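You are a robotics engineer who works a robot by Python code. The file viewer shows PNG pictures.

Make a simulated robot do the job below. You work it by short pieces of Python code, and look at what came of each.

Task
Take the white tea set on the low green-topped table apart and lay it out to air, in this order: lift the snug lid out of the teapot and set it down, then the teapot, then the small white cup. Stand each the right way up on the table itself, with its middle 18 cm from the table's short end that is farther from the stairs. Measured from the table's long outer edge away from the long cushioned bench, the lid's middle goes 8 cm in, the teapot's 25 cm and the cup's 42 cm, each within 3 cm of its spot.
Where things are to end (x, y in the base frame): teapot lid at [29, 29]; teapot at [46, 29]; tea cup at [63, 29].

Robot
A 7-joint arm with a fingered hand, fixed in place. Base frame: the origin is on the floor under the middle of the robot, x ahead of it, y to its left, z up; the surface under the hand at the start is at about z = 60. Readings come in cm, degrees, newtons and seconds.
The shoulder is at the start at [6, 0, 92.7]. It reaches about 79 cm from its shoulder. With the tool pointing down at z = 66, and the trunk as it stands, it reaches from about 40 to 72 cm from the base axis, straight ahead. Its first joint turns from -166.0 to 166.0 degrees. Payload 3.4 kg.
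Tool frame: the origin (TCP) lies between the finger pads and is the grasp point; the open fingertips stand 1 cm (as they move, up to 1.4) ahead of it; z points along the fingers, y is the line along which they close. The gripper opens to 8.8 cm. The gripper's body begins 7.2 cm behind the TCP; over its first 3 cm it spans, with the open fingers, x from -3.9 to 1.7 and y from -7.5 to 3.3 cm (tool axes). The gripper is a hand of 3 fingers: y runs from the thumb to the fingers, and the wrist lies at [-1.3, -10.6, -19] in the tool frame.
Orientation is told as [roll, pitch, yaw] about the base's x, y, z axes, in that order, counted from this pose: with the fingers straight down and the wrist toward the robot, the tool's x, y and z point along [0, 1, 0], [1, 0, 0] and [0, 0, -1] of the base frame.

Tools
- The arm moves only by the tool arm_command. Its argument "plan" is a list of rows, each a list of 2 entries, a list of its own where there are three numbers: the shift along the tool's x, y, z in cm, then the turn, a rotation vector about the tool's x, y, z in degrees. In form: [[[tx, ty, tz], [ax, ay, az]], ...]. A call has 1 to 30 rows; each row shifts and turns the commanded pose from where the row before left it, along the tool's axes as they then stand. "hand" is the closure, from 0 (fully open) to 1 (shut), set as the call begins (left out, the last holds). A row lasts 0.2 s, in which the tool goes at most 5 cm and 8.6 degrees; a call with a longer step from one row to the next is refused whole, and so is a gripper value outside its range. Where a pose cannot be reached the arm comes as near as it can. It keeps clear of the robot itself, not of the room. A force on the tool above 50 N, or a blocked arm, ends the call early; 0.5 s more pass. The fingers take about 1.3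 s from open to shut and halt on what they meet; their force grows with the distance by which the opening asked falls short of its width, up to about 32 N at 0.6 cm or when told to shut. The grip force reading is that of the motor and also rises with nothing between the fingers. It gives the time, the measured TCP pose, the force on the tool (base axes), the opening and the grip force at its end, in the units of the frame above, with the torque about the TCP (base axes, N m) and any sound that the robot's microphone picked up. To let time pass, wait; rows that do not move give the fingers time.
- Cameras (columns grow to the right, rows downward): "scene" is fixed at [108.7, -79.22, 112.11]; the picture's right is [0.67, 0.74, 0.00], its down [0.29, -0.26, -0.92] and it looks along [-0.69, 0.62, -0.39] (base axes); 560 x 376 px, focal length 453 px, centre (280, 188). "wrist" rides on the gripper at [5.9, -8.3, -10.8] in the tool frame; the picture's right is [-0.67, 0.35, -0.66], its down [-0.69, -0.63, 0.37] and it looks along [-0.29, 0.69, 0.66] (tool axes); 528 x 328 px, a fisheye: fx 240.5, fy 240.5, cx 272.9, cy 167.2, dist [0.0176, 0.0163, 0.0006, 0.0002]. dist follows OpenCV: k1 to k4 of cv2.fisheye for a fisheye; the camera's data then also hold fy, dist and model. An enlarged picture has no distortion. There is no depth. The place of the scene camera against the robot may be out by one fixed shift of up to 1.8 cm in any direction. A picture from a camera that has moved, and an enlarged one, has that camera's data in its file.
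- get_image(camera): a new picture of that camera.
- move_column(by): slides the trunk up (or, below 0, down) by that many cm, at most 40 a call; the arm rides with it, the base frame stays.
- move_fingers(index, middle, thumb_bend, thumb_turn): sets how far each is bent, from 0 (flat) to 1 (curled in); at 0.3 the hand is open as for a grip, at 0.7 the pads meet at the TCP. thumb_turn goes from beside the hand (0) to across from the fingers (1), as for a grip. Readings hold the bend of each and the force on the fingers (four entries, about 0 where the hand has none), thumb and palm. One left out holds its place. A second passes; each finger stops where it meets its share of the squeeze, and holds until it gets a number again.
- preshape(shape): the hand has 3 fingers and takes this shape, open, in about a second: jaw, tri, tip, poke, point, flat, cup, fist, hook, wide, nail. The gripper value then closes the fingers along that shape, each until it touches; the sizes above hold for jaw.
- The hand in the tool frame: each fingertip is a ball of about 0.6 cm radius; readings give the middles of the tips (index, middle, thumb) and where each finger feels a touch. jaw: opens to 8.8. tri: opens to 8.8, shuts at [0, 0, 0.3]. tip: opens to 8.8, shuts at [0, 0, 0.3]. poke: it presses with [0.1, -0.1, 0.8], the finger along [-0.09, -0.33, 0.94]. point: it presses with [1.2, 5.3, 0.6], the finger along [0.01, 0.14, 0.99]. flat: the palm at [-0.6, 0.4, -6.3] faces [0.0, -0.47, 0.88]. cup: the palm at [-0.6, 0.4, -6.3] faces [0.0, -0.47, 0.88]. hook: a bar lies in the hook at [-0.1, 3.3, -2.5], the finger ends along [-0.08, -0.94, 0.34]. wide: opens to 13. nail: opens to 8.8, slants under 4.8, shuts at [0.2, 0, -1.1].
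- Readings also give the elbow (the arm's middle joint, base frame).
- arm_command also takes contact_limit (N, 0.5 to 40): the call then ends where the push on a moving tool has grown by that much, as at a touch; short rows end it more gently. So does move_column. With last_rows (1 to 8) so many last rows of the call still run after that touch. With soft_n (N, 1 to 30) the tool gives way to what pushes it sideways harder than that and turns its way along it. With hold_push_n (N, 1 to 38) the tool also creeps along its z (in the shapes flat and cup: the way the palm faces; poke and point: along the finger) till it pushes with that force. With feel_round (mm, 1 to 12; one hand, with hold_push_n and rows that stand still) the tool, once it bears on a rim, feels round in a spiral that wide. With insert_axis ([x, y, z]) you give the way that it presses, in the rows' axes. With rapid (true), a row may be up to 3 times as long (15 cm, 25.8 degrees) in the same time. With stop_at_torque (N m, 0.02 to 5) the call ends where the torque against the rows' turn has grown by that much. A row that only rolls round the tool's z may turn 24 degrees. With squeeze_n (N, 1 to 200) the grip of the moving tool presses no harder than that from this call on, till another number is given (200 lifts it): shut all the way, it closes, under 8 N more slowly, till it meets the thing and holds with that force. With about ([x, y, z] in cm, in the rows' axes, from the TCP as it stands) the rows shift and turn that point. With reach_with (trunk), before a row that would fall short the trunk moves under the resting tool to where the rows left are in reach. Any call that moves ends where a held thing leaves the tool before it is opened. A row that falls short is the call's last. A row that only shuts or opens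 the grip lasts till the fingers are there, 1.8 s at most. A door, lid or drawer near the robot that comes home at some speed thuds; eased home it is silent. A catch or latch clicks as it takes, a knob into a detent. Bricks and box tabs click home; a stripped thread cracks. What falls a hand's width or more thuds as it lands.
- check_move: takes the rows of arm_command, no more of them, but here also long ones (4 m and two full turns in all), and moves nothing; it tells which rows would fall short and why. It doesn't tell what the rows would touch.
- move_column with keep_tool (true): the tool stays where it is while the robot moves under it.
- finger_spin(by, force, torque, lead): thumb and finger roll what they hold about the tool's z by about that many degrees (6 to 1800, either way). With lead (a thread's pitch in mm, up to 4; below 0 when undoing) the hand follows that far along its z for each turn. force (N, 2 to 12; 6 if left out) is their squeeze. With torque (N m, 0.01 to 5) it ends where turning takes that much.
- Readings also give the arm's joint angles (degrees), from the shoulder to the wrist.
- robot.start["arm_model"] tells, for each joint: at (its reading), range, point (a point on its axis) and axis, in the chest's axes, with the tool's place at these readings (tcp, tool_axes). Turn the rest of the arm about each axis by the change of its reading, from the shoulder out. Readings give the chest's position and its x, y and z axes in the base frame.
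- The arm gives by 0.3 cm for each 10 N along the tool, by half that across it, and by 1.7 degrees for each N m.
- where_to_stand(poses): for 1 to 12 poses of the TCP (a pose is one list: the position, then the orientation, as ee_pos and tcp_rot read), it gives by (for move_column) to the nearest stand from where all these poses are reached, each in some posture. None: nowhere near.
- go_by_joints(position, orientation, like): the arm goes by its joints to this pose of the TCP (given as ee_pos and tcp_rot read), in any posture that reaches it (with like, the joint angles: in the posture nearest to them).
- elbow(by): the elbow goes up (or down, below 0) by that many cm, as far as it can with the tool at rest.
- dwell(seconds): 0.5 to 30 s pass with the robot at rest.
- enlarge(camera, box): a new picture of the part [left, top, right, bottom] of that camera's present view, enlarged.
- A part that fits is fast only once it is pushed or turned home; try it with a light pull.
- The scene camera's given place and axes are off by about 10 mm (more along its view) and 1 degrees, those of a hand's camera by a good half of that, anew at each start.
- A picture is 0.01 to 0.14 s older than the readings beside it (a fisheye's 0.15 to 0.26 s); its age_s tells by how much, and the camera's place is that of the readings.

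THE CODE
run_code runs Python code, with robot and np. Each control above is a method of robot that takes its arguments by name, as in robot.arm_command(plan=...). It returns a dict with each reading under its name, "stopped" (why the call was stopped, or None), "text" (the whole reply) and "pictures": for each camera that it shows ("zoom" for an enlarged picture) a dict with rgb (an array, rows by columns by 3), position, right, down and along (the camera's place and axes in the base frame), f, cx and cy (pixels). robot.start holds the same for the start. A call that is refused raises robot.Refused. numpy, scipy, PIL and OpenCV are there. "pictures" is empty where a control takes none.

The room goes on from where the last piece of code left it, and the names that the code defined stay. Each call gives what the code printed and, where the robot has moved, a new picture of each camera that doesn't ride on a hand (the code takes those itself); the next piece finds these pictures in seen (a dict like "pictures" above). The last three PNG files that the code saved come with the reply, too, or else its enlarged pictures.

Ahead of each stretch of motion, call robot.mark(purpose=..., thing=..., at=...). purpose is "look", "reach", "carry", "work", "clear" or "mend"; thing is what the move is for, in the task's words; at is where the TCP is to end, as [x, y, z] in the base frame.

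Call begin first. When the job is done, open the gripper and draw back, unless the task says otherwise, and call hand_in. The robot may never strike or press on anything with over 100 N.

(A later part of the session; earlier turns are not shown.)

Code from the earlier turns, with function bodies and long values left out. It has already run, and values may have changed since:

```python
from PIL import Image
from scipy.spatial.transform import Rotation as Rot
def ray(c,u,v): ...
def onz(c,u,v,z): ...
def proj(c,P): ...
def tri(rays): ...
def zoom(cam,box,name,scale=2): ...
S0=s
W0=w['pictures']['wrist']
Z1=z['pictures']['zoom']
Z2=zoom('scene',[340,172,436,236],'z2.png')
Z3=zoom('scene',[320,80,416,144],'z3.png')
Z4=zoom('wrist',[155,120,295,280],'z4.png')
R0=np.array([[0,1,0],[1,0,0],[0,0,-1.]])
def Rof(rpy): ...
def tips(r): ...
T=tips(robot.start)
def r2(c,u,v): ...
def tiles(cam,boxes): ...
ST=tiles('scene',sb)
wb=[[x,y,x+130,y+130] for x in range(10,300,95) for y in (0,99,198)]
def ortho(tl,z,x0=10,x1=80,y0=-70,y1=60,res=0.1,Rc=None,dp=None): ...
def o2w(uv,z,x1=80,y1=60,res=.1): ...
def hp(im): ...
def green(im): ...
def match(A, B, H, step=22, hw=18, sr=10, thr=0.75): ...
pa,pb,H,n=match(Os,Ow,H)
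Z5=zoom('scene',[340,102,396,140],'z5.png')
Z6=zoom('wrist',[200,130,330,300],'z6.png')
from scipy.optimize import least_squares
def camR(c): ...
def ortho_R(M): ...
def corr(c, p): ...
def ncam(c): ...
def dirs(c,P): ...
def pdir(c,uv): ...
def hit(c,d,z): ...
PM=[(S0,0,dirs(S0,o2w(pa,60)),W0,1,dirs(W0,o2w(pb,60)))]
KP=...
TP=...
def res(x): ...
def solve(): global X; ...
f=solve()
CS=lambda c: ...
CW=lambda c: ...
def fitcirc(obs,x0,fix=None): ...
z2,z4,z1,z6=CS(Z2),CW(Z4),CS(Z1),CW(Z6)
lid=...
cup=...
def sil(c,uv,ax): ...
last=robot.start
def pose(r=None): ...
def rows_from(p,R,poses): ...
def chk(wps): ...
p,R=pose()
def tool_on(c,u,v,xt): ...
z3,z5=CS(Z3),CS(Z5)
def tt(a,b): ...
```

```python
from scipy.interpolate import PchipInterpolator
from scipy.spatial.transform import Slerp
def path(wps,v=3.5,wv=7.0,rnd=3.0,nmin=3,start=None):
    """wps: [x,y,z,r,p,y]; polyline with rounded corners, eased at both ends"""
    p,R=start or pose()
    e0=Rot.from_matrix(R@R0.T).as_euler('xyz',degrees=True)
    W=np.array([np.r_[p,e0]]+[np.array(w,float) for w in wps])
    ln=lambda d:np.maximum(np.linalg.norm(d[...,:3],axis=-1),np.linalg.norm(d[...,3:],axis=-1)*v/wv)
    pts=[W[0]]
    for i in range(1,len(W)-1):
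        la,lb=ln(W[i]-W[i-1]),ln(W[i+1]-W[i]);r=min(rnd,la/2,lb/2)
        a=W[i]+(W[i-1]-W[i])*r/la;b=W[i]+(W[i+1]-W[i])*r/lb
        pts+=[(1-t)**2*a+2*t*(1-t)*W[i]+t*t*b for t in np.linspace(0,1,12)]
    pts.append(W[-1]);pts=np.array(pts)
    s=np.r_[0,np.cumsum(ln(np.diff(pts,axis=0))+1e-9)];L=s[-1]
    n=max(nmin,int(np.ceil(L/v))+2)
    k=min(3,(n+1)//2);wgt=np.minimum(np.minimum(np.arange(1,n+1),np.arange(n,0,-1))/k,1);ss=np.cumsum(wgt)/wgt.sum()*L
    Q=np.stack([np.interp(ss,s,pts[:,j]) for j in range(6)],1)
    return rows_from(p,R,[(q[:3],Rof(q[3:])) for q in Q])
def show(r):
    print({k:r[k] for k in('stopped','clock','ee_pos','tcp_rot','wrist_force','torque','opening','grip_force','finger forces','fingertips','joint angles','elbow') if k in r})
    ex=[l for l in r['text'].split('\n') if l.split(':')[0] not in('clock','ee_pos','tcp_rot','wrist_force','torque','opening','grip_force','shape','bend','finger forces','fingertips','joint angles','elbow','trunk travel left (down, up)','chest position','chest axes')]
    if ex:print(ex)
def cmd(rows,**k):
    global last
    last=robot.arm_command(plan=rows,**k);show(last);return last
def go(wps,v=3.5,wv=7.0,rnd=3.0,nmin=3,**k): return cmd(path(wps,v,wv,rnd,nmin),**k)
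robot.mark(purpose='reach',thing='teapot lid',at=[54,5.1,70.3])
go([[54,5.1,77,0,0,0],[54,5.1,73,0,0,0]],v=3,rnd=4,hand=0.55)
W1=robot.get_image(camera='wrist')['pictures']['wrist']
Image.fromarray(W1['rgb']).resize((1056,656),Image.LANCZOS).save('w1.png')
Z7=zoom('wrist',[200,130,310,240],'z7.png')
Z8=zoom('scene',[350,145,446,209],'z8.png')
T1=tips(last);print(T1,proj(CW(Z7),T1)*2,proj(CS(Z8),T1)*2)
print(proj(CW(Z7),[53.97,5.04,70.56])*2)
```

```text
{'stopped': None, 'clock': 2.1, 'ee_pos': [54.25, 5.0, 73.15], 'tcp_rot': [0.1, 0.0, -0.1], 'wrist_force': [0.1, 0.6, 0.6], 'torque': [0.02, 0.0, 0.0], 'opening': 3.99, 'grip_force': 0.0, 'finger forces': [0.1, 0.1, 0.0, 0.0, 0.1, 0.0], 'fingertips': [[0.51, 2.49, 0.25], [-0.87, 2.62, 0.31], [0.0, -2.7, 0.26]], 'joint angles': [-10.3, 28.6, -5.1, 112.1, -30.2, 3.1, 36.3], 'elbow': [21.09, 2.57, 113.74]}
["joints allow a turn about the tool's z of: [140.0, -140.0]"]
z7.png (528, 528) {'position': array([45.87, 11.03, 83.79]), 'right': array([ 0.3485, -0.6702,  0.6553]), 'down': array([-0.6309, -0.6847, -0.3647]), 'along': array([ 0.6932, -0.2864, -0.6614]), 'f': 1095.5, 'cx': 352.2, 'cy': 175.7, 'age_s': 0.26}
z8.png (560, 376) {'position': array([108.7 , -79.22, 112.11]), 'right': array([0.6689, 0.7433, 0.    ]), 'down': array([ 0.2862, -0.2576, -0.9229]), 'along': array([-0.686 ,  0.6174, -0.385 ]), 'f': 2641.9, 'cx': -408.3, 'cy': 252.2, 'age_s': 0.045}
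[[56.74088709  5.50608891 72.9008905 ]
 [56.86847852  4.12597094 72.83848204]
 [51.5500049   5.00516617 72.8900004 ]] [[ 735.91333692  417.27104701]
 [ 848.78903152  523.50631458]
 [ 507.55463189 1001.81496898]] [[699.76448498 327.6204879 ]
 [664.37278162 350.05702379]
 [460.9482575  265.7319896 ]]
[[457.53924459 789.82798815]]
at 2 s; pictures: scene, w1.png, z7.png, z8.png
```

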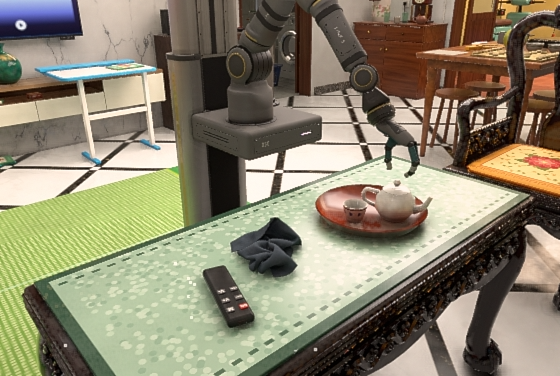

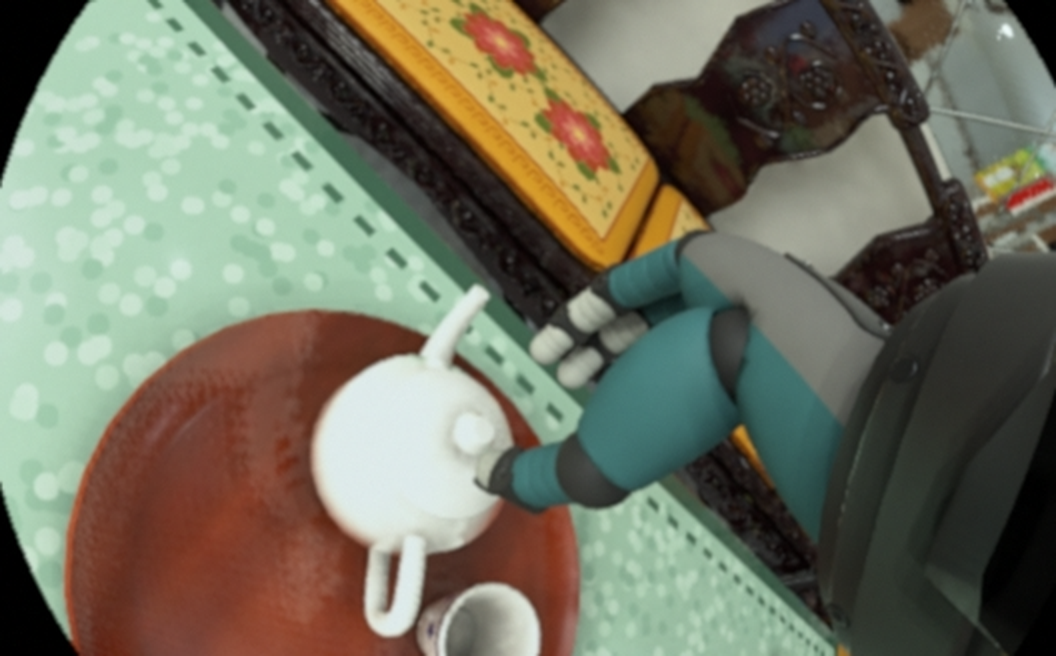

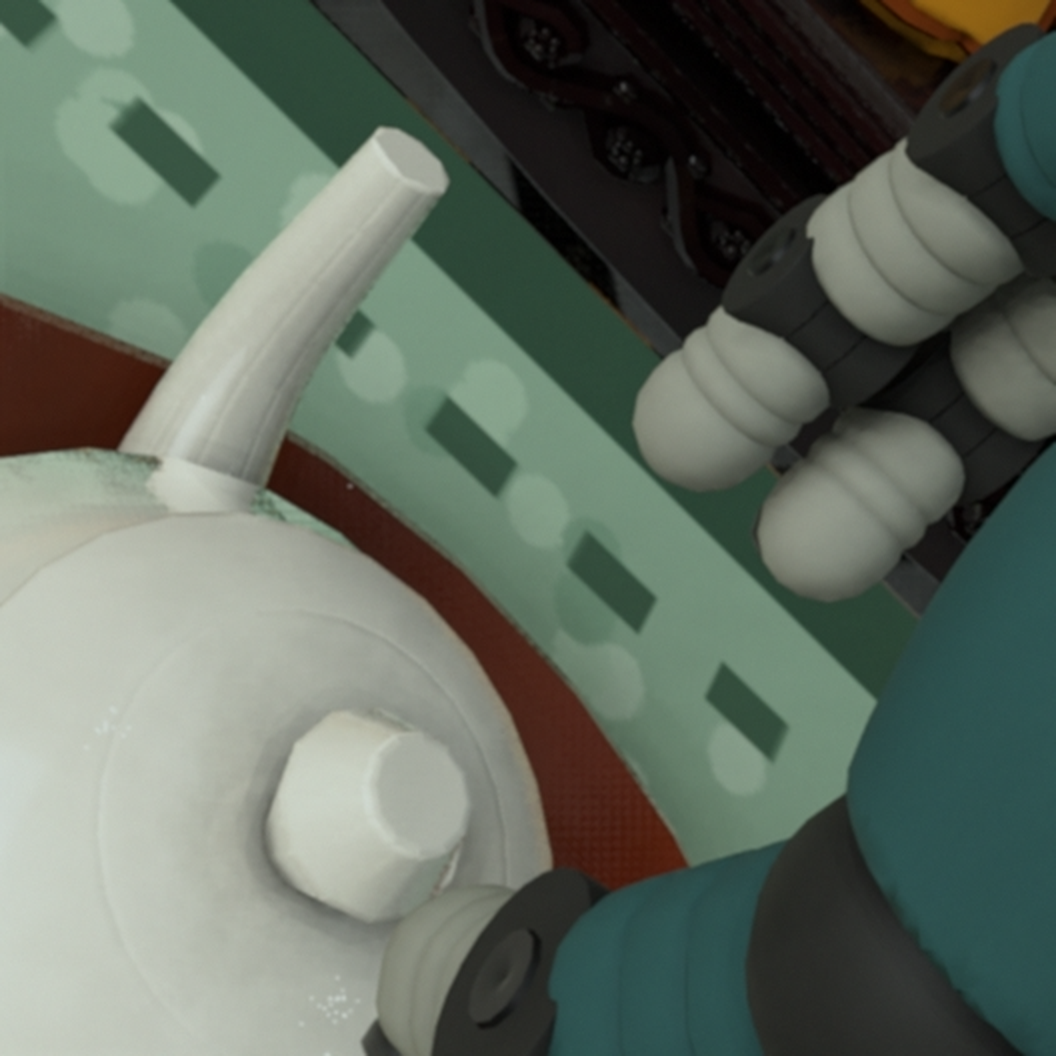

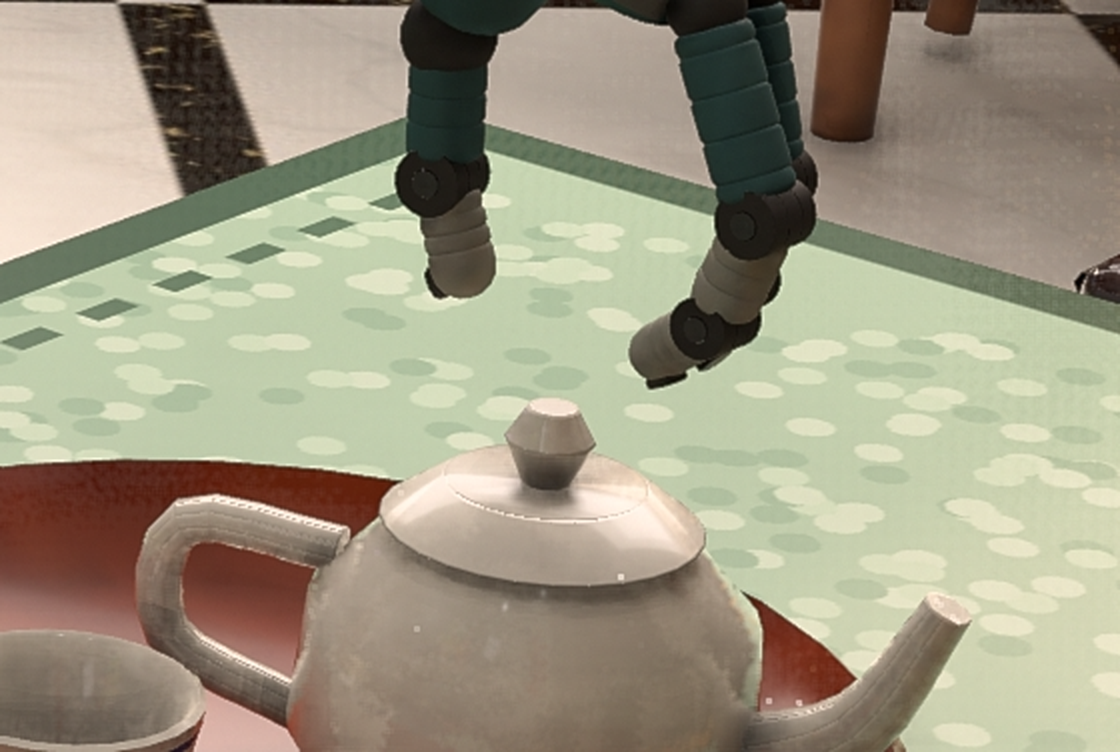

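```python
def addview(Wc):
    tl=tiles('wrist',wb)
    A=ortho(ST,X[12],Rc=CS);B=ortho(tl,X[12],Rc=CW)
    pa,pb,H,n=match(A,B,np.eye(3));pa,pb,H,n=match(A,B,H);print(len(pa),n,np.round((pb-pa).mean(0),1))
    PM.append((S0,0,dirs(CS(S0),o2w(pa,X[12])),Wc,1,dirs(CW(Wc),o2w(pb,X[12]))))
    return B
B1=addview(W1)
KP+=[(S0,0,pdir(Z8,np.array([[658,352],[464,267]])/2),T1[1:],0.12),(W1,1,pdir(Z7,np.array([[703,420],[826,530]])/2),T1[:2],0.08)]
TP[0].append((W1,1,pdir(Z7,[[419/2,793/2]])));TP[1].append((W1,1,pdir(Z7,[[412/2,160/2]])))
np.set_printoptions(suppress=True,precision=2)
f=solve()
print(proj(CW(Z7),T1)*2,proj(CS(Z8),T1)*2)
z2,z4=CS(Z2),CW(Z4)
print('knob');sil(CS(Z8),[(505,438),(596,444),(524,480),(573,482)],np.array([54,5.1]))
```

```text
49 51 [-7.   2.1]
[-0.53 -1.01 -0.11  0.11  2.24 -2.24 -0.06 -1.13 -0.88  0.52  0.23 -1.46
 59.43] cost 86.37379311782243
sd [0.04 0.19 0.08 0.43 0.09 0.23 0.15 0.07 0.14 0.04 0.06 0.08 0.07]
(array([53.99,  5.14, 70.32]), [np.float64(0.0683088345358897), np.float64(0.11673214779866421), np.float64(0.055170842793481646)])
(array([61.58,  7.98, 67.47]), [np.float64(0.03866410529171081), np.float64(0.044467889790648106), np.float64(0.0824895174638431)])
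[[725.75 430.65]
 [835.98 536.4 ]
 [486.27 998.82]] [[695.2  319.27]
 [659.51 340.89]
 [463.84 257.26]]
knob
(505, 438) z 69.53 r 0.91
(596, 444) z 69.59 r 0.89
(524, 480) z 68.64 r 0.45
(573, 482) z 68.70 r 0.52
at 2 s; pictures: 071_zoom.png, 072_zoom.png, 073_zoom.png
```

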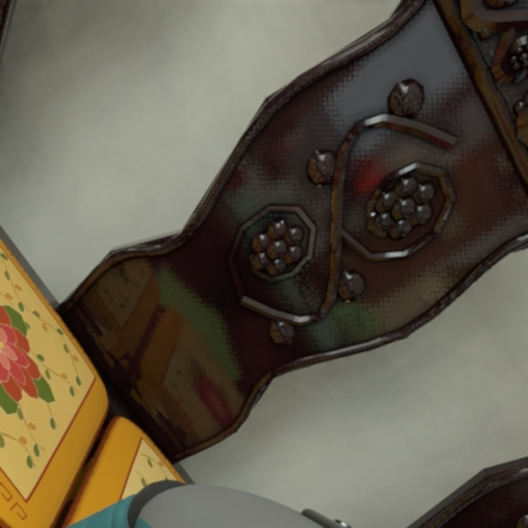

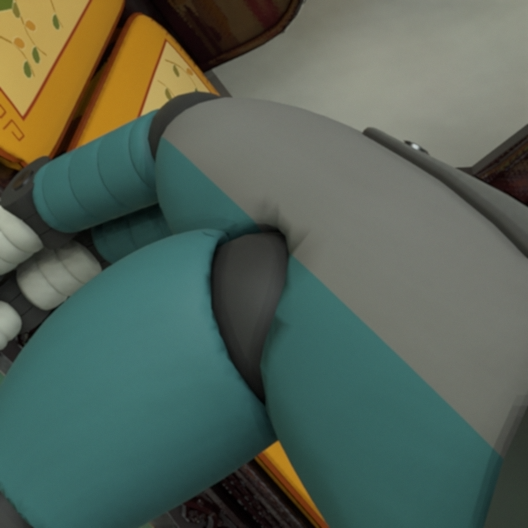

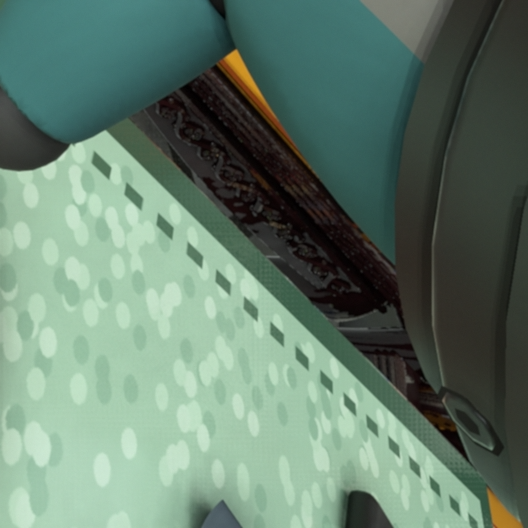

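```python
VIEWS=[pose(robot.start),pose()]   # tool poses per view
# kinds: -1 scene, i>=0 wrist at view i
PM2=[(-1,PM[0][2],0,PM[0][5]),(-1,PM[1][2],1,PM[1][5])]
WC=[W0,W1]
KP2=[(-1,0,KP[0][2],KP[0][3],.08),(0,0,KP[1][2],KP[1][3],.06),(-1,1,KP[2][2],KP[2][3],.08),(1,1,KP[3][2],KP[3][3],.06)]
TP2=[[(-1,t[0][2]),(0,t[1][2]),(1,t[2][2])] for t in TP]
def vT(x,i):
    q=x[13+6*i:19+6*i];Rd=Rot.from_rotvec(q[:3],degrees=True).as_matrix();p0=VIEWS[i][0]
    return Rd,p0+q[3:]-Rd@p0
def cam(x,k,c=None):
    if k<0:return corr(c or S0,x[:6])
    d=corr(c or WC[k],x[6:12]);Rd,t=vT(x,k);d['position']=Rd@d['position']+t
    for n in('right','down','along'):d[n]=Rd@d[n]
    return d
def res2(x):
    zt=x[12];r=[x[:3]/1.0,x[3:6]/1.6,x[6:9]/.6,x[9:12]/.6,[(zt-60)/.7],x[13:]/np.tile([.3,.3,.3,.15,.15,.15],len(VIEWS))]
    C={k:cam(x,k) for k in range(-1,len(VIEWS))}
    for ka,da,kb,db in PM2:
        e=(hit(C[ka],da,zt)-hit(C[kb],db,zt))[:,:2];r.append(e.ravel()/(0.05*np.sqrt(len(e)/12)))
    for k,i,d,P,sg in KP2:
        Rd,t=vT(x,i);r.append(np.cross(P@Rd.T+t-C[k]['position'],d@camR(C[k]).T).ravel()/sg)
    for t in TP2:
        rs=[(C[k]['position'],camR(C[k])@d[0]) for k,d in t];P,_=tri(rs);r+=[np.cross(P-o,d)/0.04 for o,d in rs]
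    return np.concatenate(r)
def solve2():
    global X
    f=least_squares(res2,np.r_[np.zeros(12),60.,np.zeros(6*len(VIEWS))]);X=f.x
    print(X[:13],'\n',X[13:].reshape(-1,6),'cost',f.cost)
    return [tri([(cam(X,k)['position'],camR(cam(X,k))@d[0]) for k,d in t]) for t in TP2]
o=solve2();print(o)
Rd,t=vT(X,1);print('knob top in present readings',Rd.T@(o[0][0]-t))
sil(CS(Z8),[(505,438),(596,444),(524,480),(573,482)],o[0][0])
Image.fromarray(B1).save('b1.png')
```

```text
[-0.4  -0.22  0.32 -0.85  2.06  0.22 -0.29 -0.38 -0.03  0.31  0.25 -1.21
 59.9 ] 
 [[ 0.1   0.01  0.11 -0.06  0.08 -0.09]
 [-0.01  0.05 -0.01  0.07 -0.07  0.11]] cost 26.565264581842754
[(array([53.95,  5.11, 70.51]), [np.float64(0.023811840376849046), np.float64(0.026764158783980124), np.float64(0.006293815637404942)]), (array([61.48,  7.76, 67.75]), [np.float64(0.027150421108035942), np.float64(0.027030280146228568), np.float64(0.04656413752308287)])]
knob top in present readings [53.89  5.18 70.4 ]
(505, 438) z 69.75 r 0.88
(596, 444) z 69.80 r 0.89
(524, 480) z 68.88 r 0.43
(573, 482) z 68.94 r 0.52
at 2 s; pictures: b1.png
```

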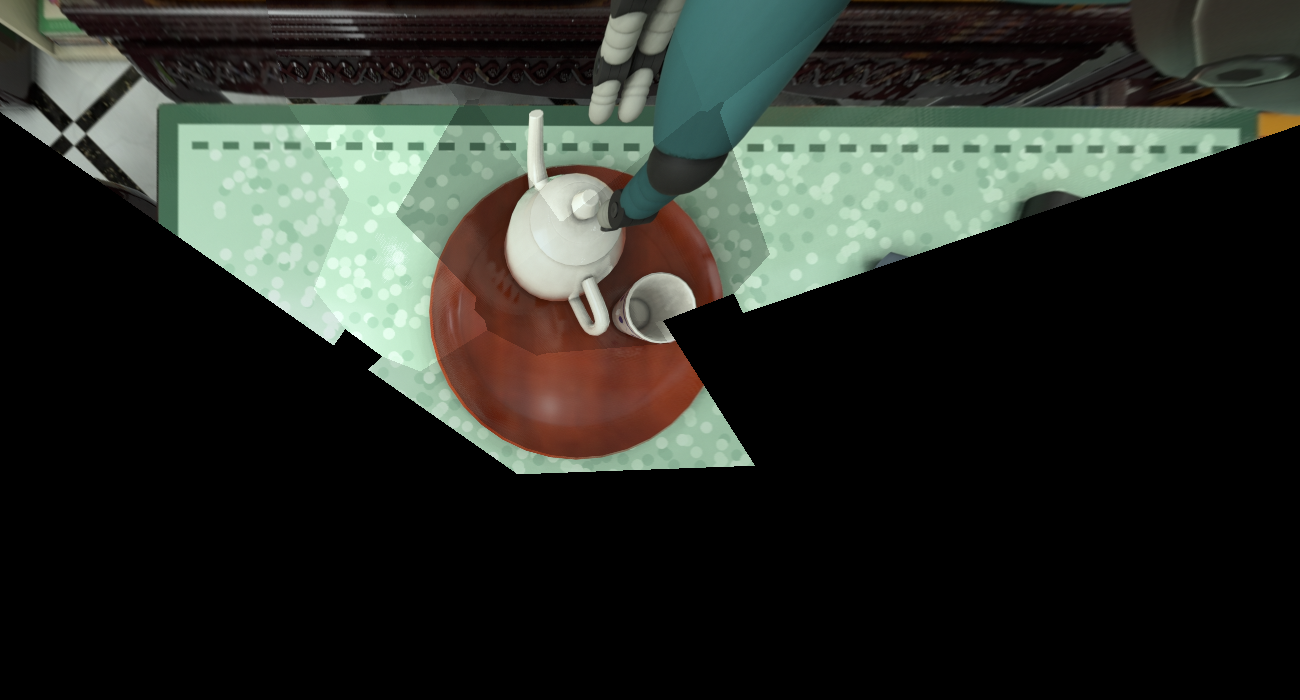

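```python
robot.mark(purpose='reach',thing='teapot lid',at=[53.93,5.27,69.87])
go([[53.93,5.27,69.87,0,0,0]],v=1.5,contact_limit=4)
Zr=[[[0,0,0],[0,0,0]]]
if not last['stopped']:
    cmd(Zr*3,hand=1.0,squeeze_n=16)
Z9=zoom('wrist',[200,130,310,240],'z7.png')
Z10=zoom('scene',[350,160,446,224],'z8.png')
```

```text
{'stopped': None, 'clock': 4.0, 'ee_pos': [53.86, 5.44, 69.71], 'tcp_rot': [0.0, 0.1, -0.1], 'wrist_force': [-0.4, 0.8, -1.1], 'torque': [-0.03, -0.04, 0.01], 'opening': 3.99, 'grip_force': 0.1, 'finger forces': [0.0, 0.0, 0.0, 0.0, 0.0, 0.1], 'fingertips': [[0.51, 2.49, 0.25], [-0.87, 2.62, 0.31], [0.0, -2.7, 0.26]], 'joint angles': [-17.5, 33.9, -12.6, 112.6, -28.2, -2.8, 38.0], 'elbow': [22.85, 4.48, 112.62]}
["joints allow a turn about the tool's z of: [150.0, -140.0]"]
{'stopped': None, 'clock': 5.3, 'ee_pos': [53.76, 5.27, 69.94], 'tcp_rot': [0.1, -0.1, -0.1], 'wrist_force': [0.4, -1.0, 3.8], 'torque': [0.0, -0.04, 0.05], 'opening': 2.5, 'grip_force': 4.6, 'finger forces': [2.3, 0.3, 0.0, 0.0, 2.3, 0.0], 'fingertips': [[0.52, 1.67, 0.26], [-0.88, 1.95, 0.36], [-0.05, -1.68, 0.2]], 'joint angles': [-17.6, 33.8, -12.6, 112.6, -28.2, -2.9, 38.0], 'elbow': [22.8, 4.66, 112.55]}
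['mean force: [0.35, 0.08, 2.08]', 'touch: [[0.21, 1.68, 0.9], -, [0.36, -1.81, 0.75]]', "joints allow a turn about the tool's z of: [150.0, -140.0]"]
z7.png (528, 528) {'position': array([45.35, 11.33, 80.55]), 'right': array([ 0.35, -0.67,  0.66]), 'down': array([-0.63, -0.69, -0.37]), 'along': array([ 0.7 , -0.29, -0.66]), 'f': 1095.5, 'cx': 352.2, 'cy': 175.7, 'age_s': 0.243}
z8.png (560, 376) {'position': array([108.7 , -79.22, 112.11]), 'right': array([0.67, 0.74, 0.  ]), 'down': array([ 0.29, -0.26, -0.92]), 'along': array([-0.69,  0.62, -0.39]), 'f': 2641.9, 'cx': -408.3, 'cy': 164.7, 'age_s': 0.028}
at 5 s; pictures: scene, z7.png, z8.png
```

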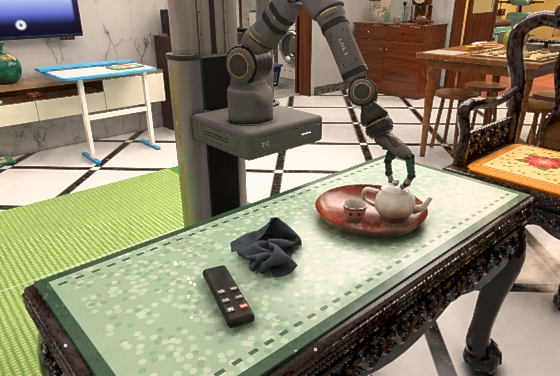

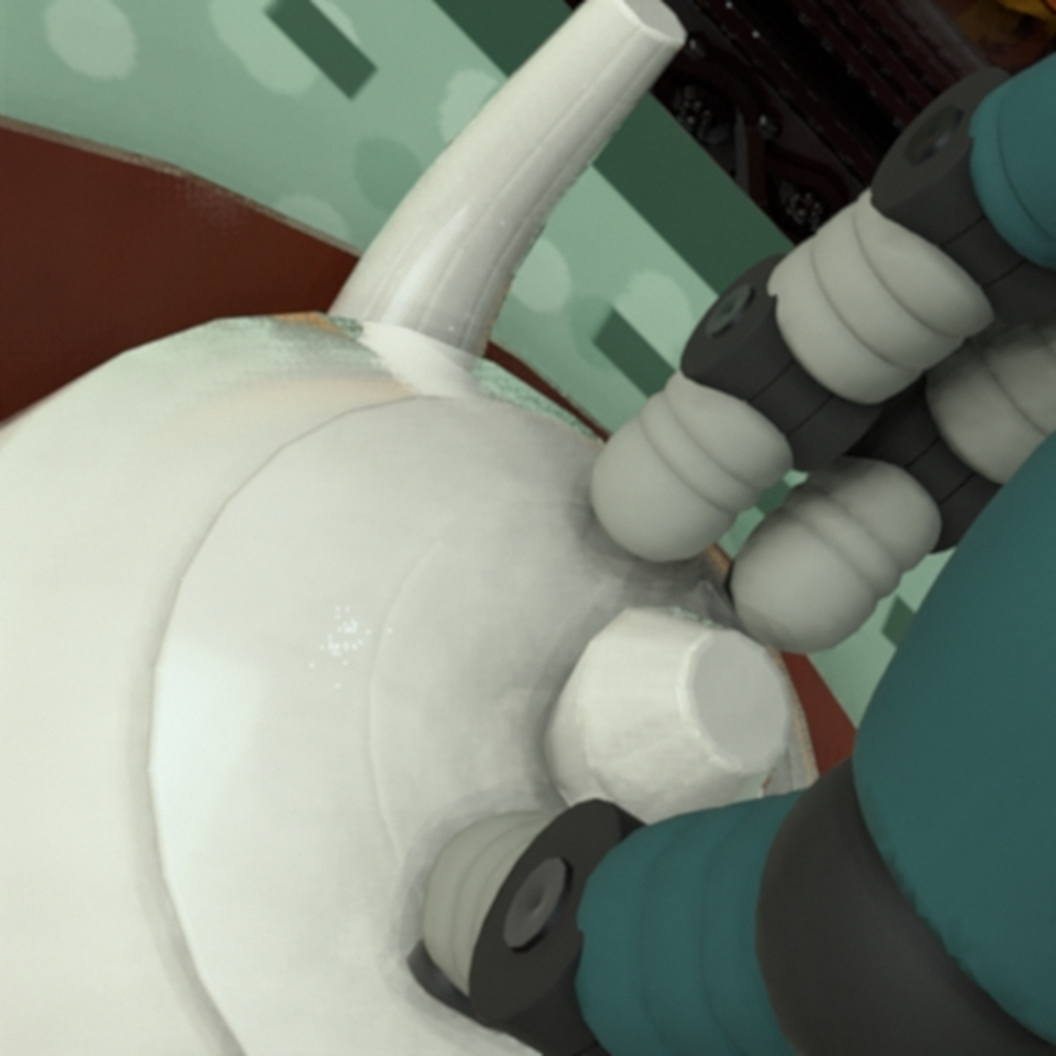

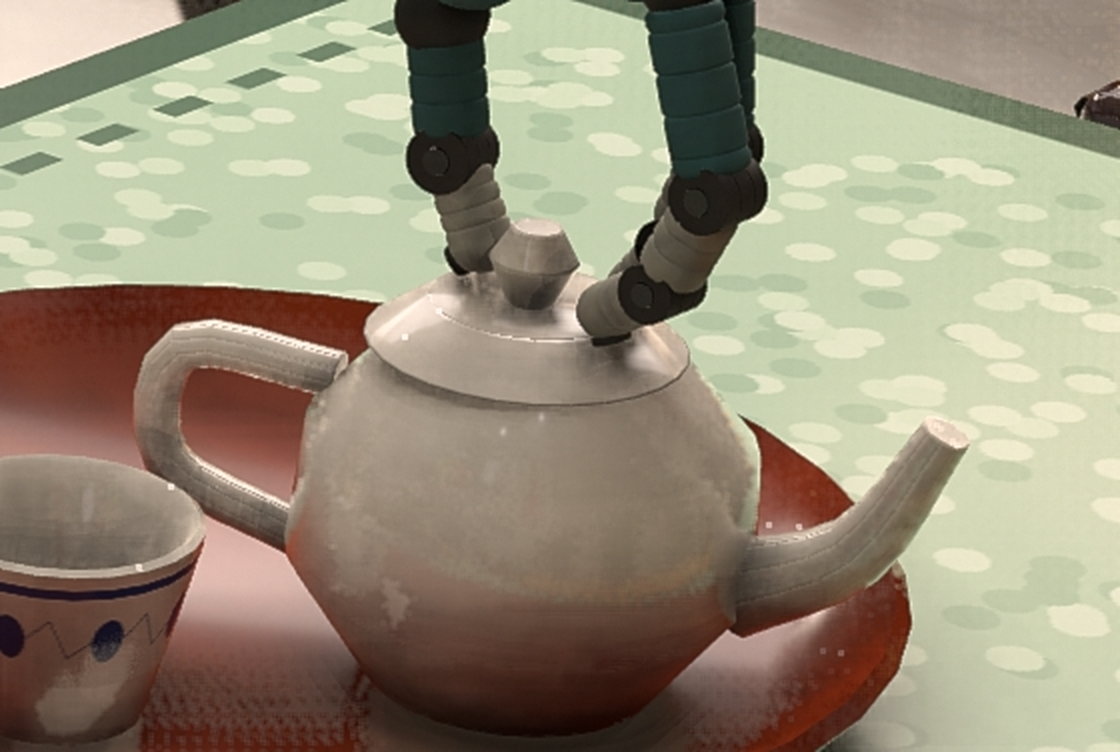

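```python
robot.mark(purpose='reach',thing='teapot lid',at=[53.8,5.25,70.1])
cmd([[[-0.08,0,-0.25],[0,0,0]]]+Zr*4,hand=1.0,squeeze_n=16)
Z9=zoom('wrist',[200,130,310,240],'z7.png')
Z10=zoom('scene',[350,160,446,224],'z8.png')
```

```text
{'stopped': 'stopped in row 4: the held thing left the tool; the commanded pose is now the measured one', 'clock': 6.5, 'ee_pos': [53.84, 5.38, 69.99], 'tcp_rot': [0.0, 0.0, 0.0], 'wrist_force': [0.1, 0.1, 0.0], 'torque': [0.02, 0.02, 0.01], 'opening': 1.9, 'grip_force': 0.0, 'finger forces': [0.1, 0.1, 0.0, 0.0, 0.0, 0.0], 'fingertips': [[0.51, 1.39, 0.24], [-0.87, 1.29, 0.28], [-0.01, -1.88, 0.28]], 'joint angles': [-17.2, 33.4, -12.3, 112.7, -28.4, -2.5, 37.9], 'elbow': [22.3, 4.3, 112.53]}
['mean force: [0.43, 0.57, -0.14]', "joints allow a turn about the tool's z of: [150.0, -140.0]", 'stopped in row 4: the held thing left the tool; the commanded pose is now the measured one']
z7.png (528, 528) {'position': array([45.37, 11.31, 80.76]), 'right': array([ 0.35, -0.67,  0.66]), 'down': array([-0.63, -0.69, -0.37]), 'along': array([ 0.69, -0.29, -0.66]), 'f': 1095.5, 'cx': 352.2, 'cy': 175.7, 'age_s': 0.232}
z8.png (560, 376) {'position': array([108.7 , -79.22, 112.11]), 'right': array([0.67, 0.74, 0.  ]), 'down': array([ 0.29, -0.26, -0.92]), 'along': array([-0.69,  0.62, -0.39]), 'f': 2641.9, 'cx': -408.3, 'cy': 164.7, 'age_s': 0.018}
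at 7 s; pictures: scene, z7.png, z8.png
```

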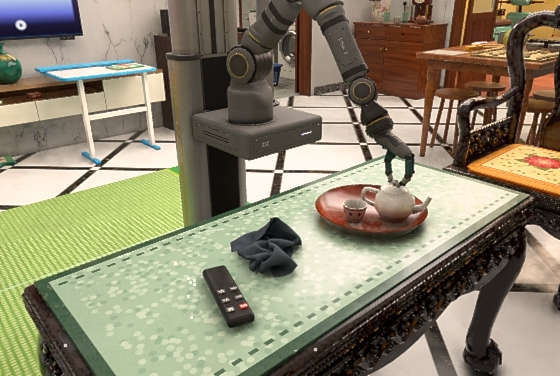

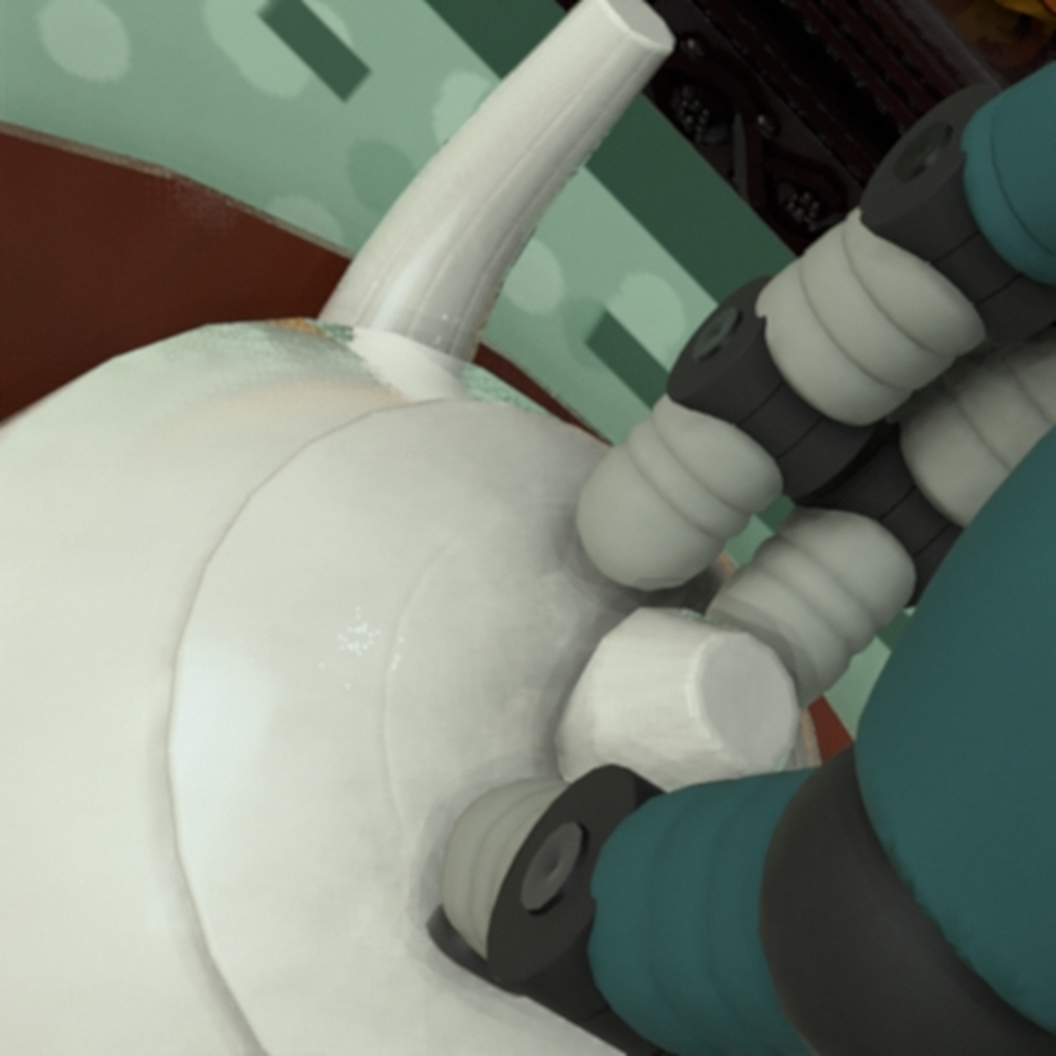

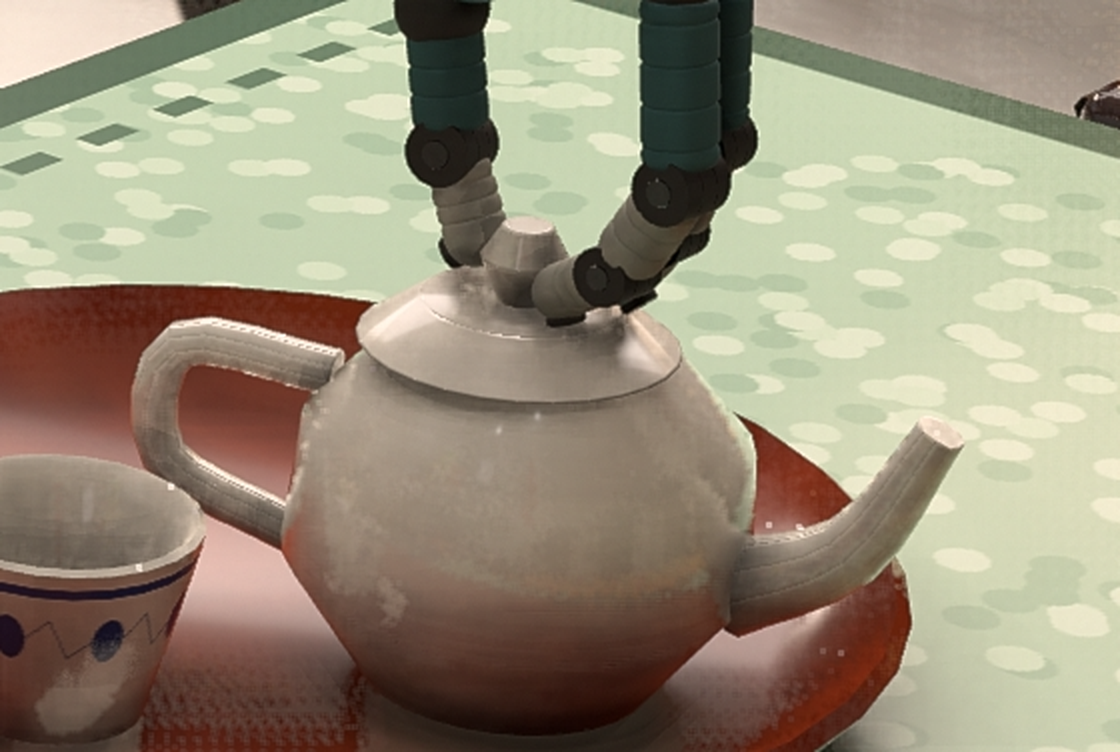

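```python
P,e=tri([ray(CS(Z10),529/2,226/2),ray(CW(Z9),745/2,697/2)]);print(P,e)
p,R=pose();print('tool',R.T@(P-p))
T2=tips(last);print(proj(CS(Z10),T2)*2,proj(CW(Z9),T2)*2)
print('idx',tri([ray(CS(Z10),560/2,292/2),ray(CW(Z9),770/2,645/2)]),T2)
# knob top from the wrist camera alone, at z known
print(R.T@(onz(CW(Z9),745/2,697/2,70.47)-p))
```

```text
[53.62  4.93 70.61] [np.float64(0.11981558348941523), np.float64(0.11981558348942159)]
tool [-0.45 -0.22 -0.62]
[[627.24 274.75]
 [582.44 293.34]
 [474.3  238.06]] [[658.73 507.71]
 [769.61 634.52]
 [529.11 890.54]]
idx (array([54.87,  4.41, 69.73]), [np.float64(0.1651366705065989), np.float64(0.1651366705065954)]) [[55.23  5.89 69.75]
 [55.13  4.51 69.71]
 [51.96  5.37 69.71]]
[-0.47  0.02 -0.48]
at 7 s; pictures: none, as the robot has not moved
```

```python
robot.mark(purpose='reach',thing='teapot lid',at=[53.75,5.1,70.0])
cmd([[[-0.27,-0.03,-0.03],[0,0,0]]]+Zr*5,hand=1.0,squeeze_n=16)
Z9=zoom('wrist',[200,130,310,240],'z7.png')
Z10=zoom('scene',[350,160,446,224],'z8.png')
```

```text
{'stopped': None, 'clock': 8.7, 'ee_pos': [53.68, 5.08, 70.07], 'tcp_rot': [0.0, 0.0, 0.0], 'wrist_force': [-0.1, 0.6, -0.4], 'torque': [-0.02, 0.01, -0.01], 'opening': 1.34, 'grip_force': 11.6, 'finger forces': [2.8, 7.9, 0.0, 0.0, 8.5, 0.1], 'fingertips': [[0.56, 0.79, 0.25], [-0.94, 0.8, 0.29], [0.11, -1.33, 0.16]], 'joint angles': [-16.2, 33.2, -11.7, 112.9, -28.7, -2.6, 37.7], 'elbow': [22.69, 4.02, 112.74]}
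['mean force: [0.36, 0.53, 0.08]', 'touch: [[0.13, 0.57, -0.05], [-0.83, 0.64, 0.37], [0.0, -1.04, 0.09]]', "joints allow a turn about the tool's z of: [150.0, -150.0]"]
z7.png (528, 528) {'position': array([45.45, 10.98, 80.88]), 'right': array([ 0.35, -0.67,  0.66]), 'down': array([-0.63, -0.68, -0.37]), 'along': array([ 0.69, -0.29, -0.66]), 'f': 1095.5, 'cx': 352.2, 'cy': 175.7, 'age_s': 0.258}
z8.png (560, 376) {'position': array([108.7 , -79.22, 112.11]), 'right': array([0.67, 0.74, 0.  ]), 'down': array([ 0.29, -0.26, -0.92]), 'along': array([-0.69,  0.62, -0.39]), 'f': 2641.9, 'cx': -408.3, 'cy': 164.7, 'age_s': 0.042}
at 9 s; pictures: scene, z7.png, z8.png
```

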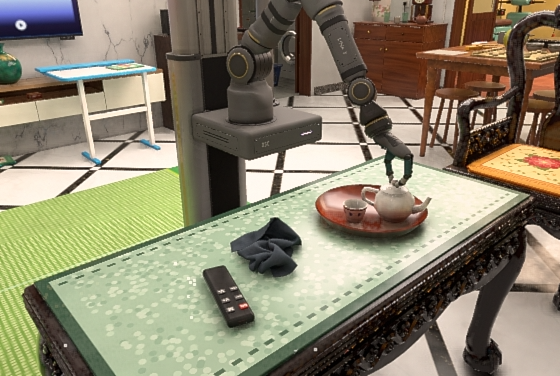

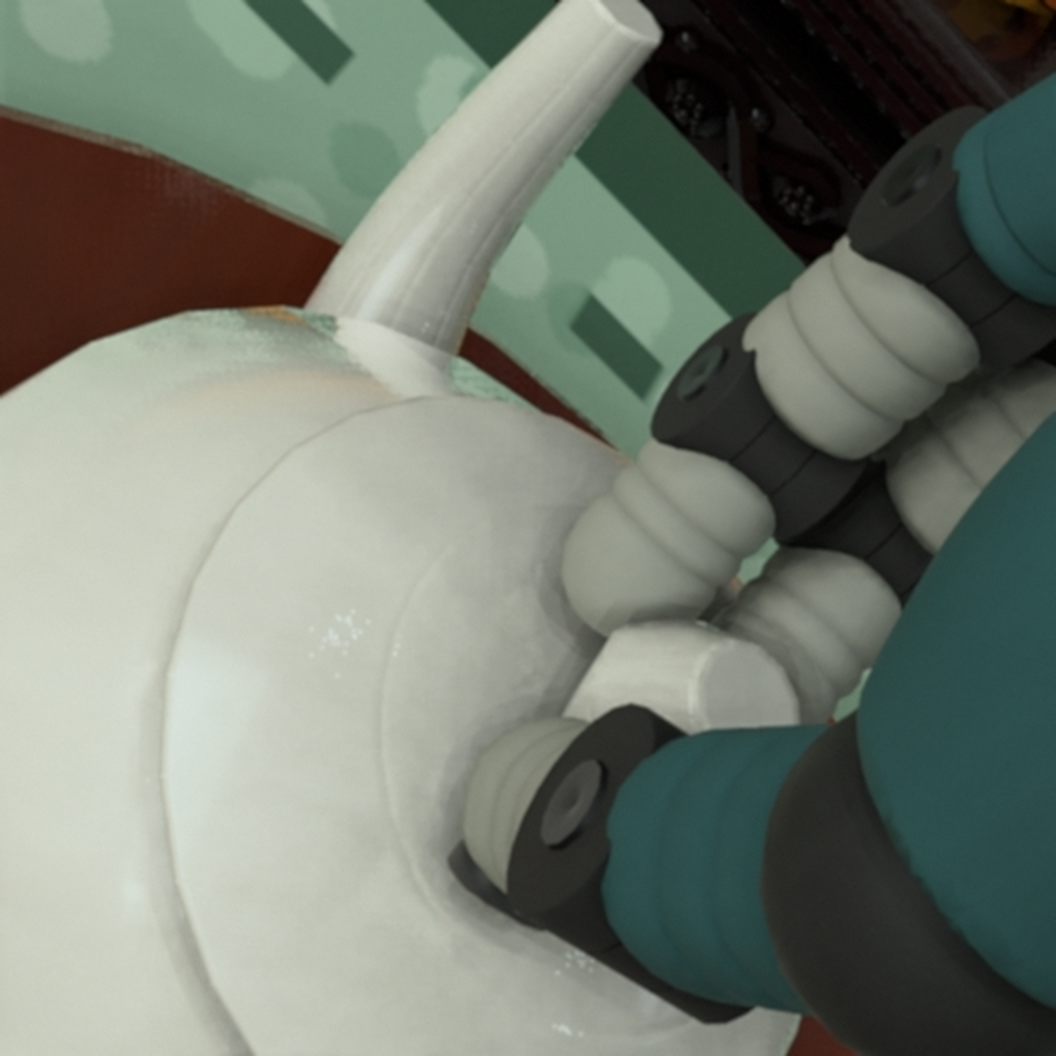

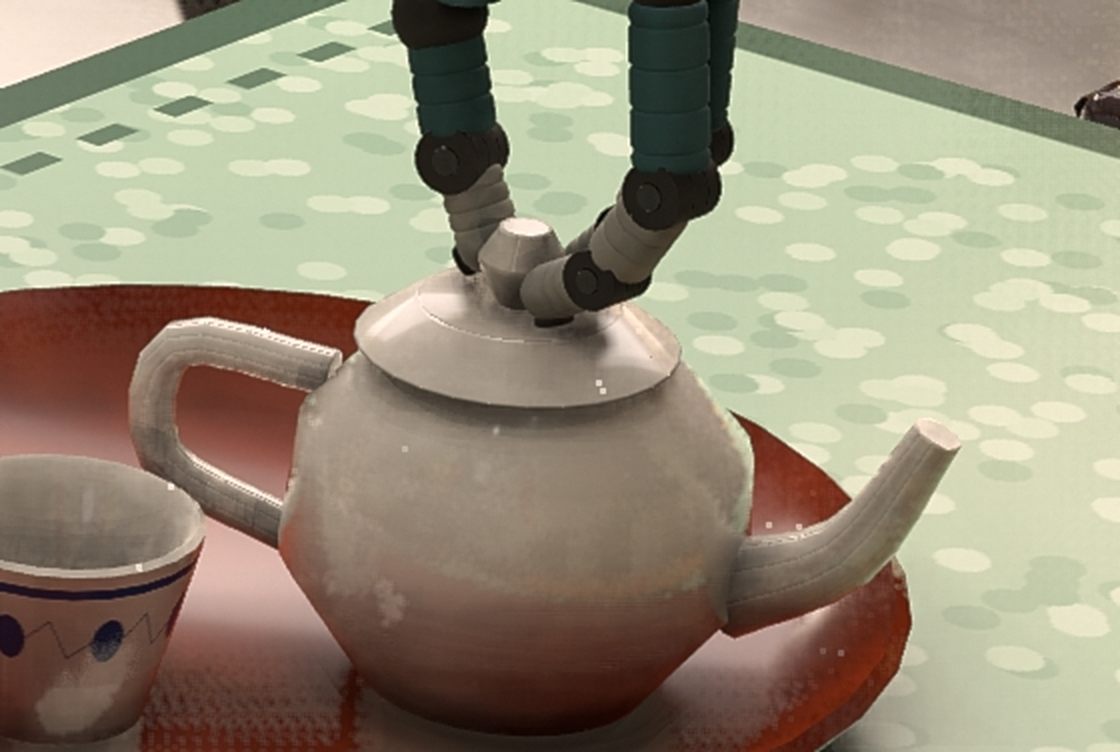

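```python
robot.mark(purpose='work',thing='teapot lid',at=[53.7,5.1,74.0])
cmd([[[0,0,-d],[0,0,0]] for d in (.2,.3,.4,.5,.6,.7,.7,.5)])
Z9=zoom('wrist',[150,130,310,290],'z7.png')
Z10=zoom('scene',[350,155,446,219],'z8.png')
```

```text
{'stopped': None, 'clock': 11.0, 'ee_pos': [53.71, 5.12, 74.05], 'tcp_rot': [0.0, 0.0, 0.0], 'wrist_force': [0.8, -0.4, -0.2], 'torque': [-0.02, -0.02, 0.0], 'opening': 1.25, 'grip_force': 10.9, 'finger forces': [2.7, 8.2, 0.0, 0.1, 9.0, 0.0], 'fingertips': [[0.56, 0.79, 0.25], [-0.94, 0.8, 0.29], [0.11, -1.33, 0.16]], 'joint angles': [-9.9, 26.3, -4.5, 113.5, -29.7, 4.0, 35.5], 'elbow': [20.39, 2.16, 114.36]}
['touch: [[0.16, 0.52, 0.08], [-0.78, 0.66, 0.42], [-0.03, -1.02, 0.23]]', "joints allow a turn about the tool's z of: [150.0, -150.0]"]
z7.png (528, 528) {'position': array([45.33, 10.97, 84.73]), 'right': array([ 0.35, -0.67,  0.66]), 'down': array([-0.63, -0.69, -0.36]), 'along': array([ 0.69, -0.29, -0.66]), 'f': 675.8, 'cx': 413.1, 'cy': 114.8, 'age_s': 0.24}
z8.png (560, 376) {'position': array([108.7 , -79.22, 112.11]), 'right': array([0.67, 0.74, 0.  ]), 'down': array([ 0.29, -0.26, -0.92]), 'along': array([-0.69,  0.62, -0.39]), 'f': 2641.9, 'cx': -408.3, 'cy': 193.8, 'age_s': 0.025}
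at 11 s; pictures: scene, z7.png, z8.png
```

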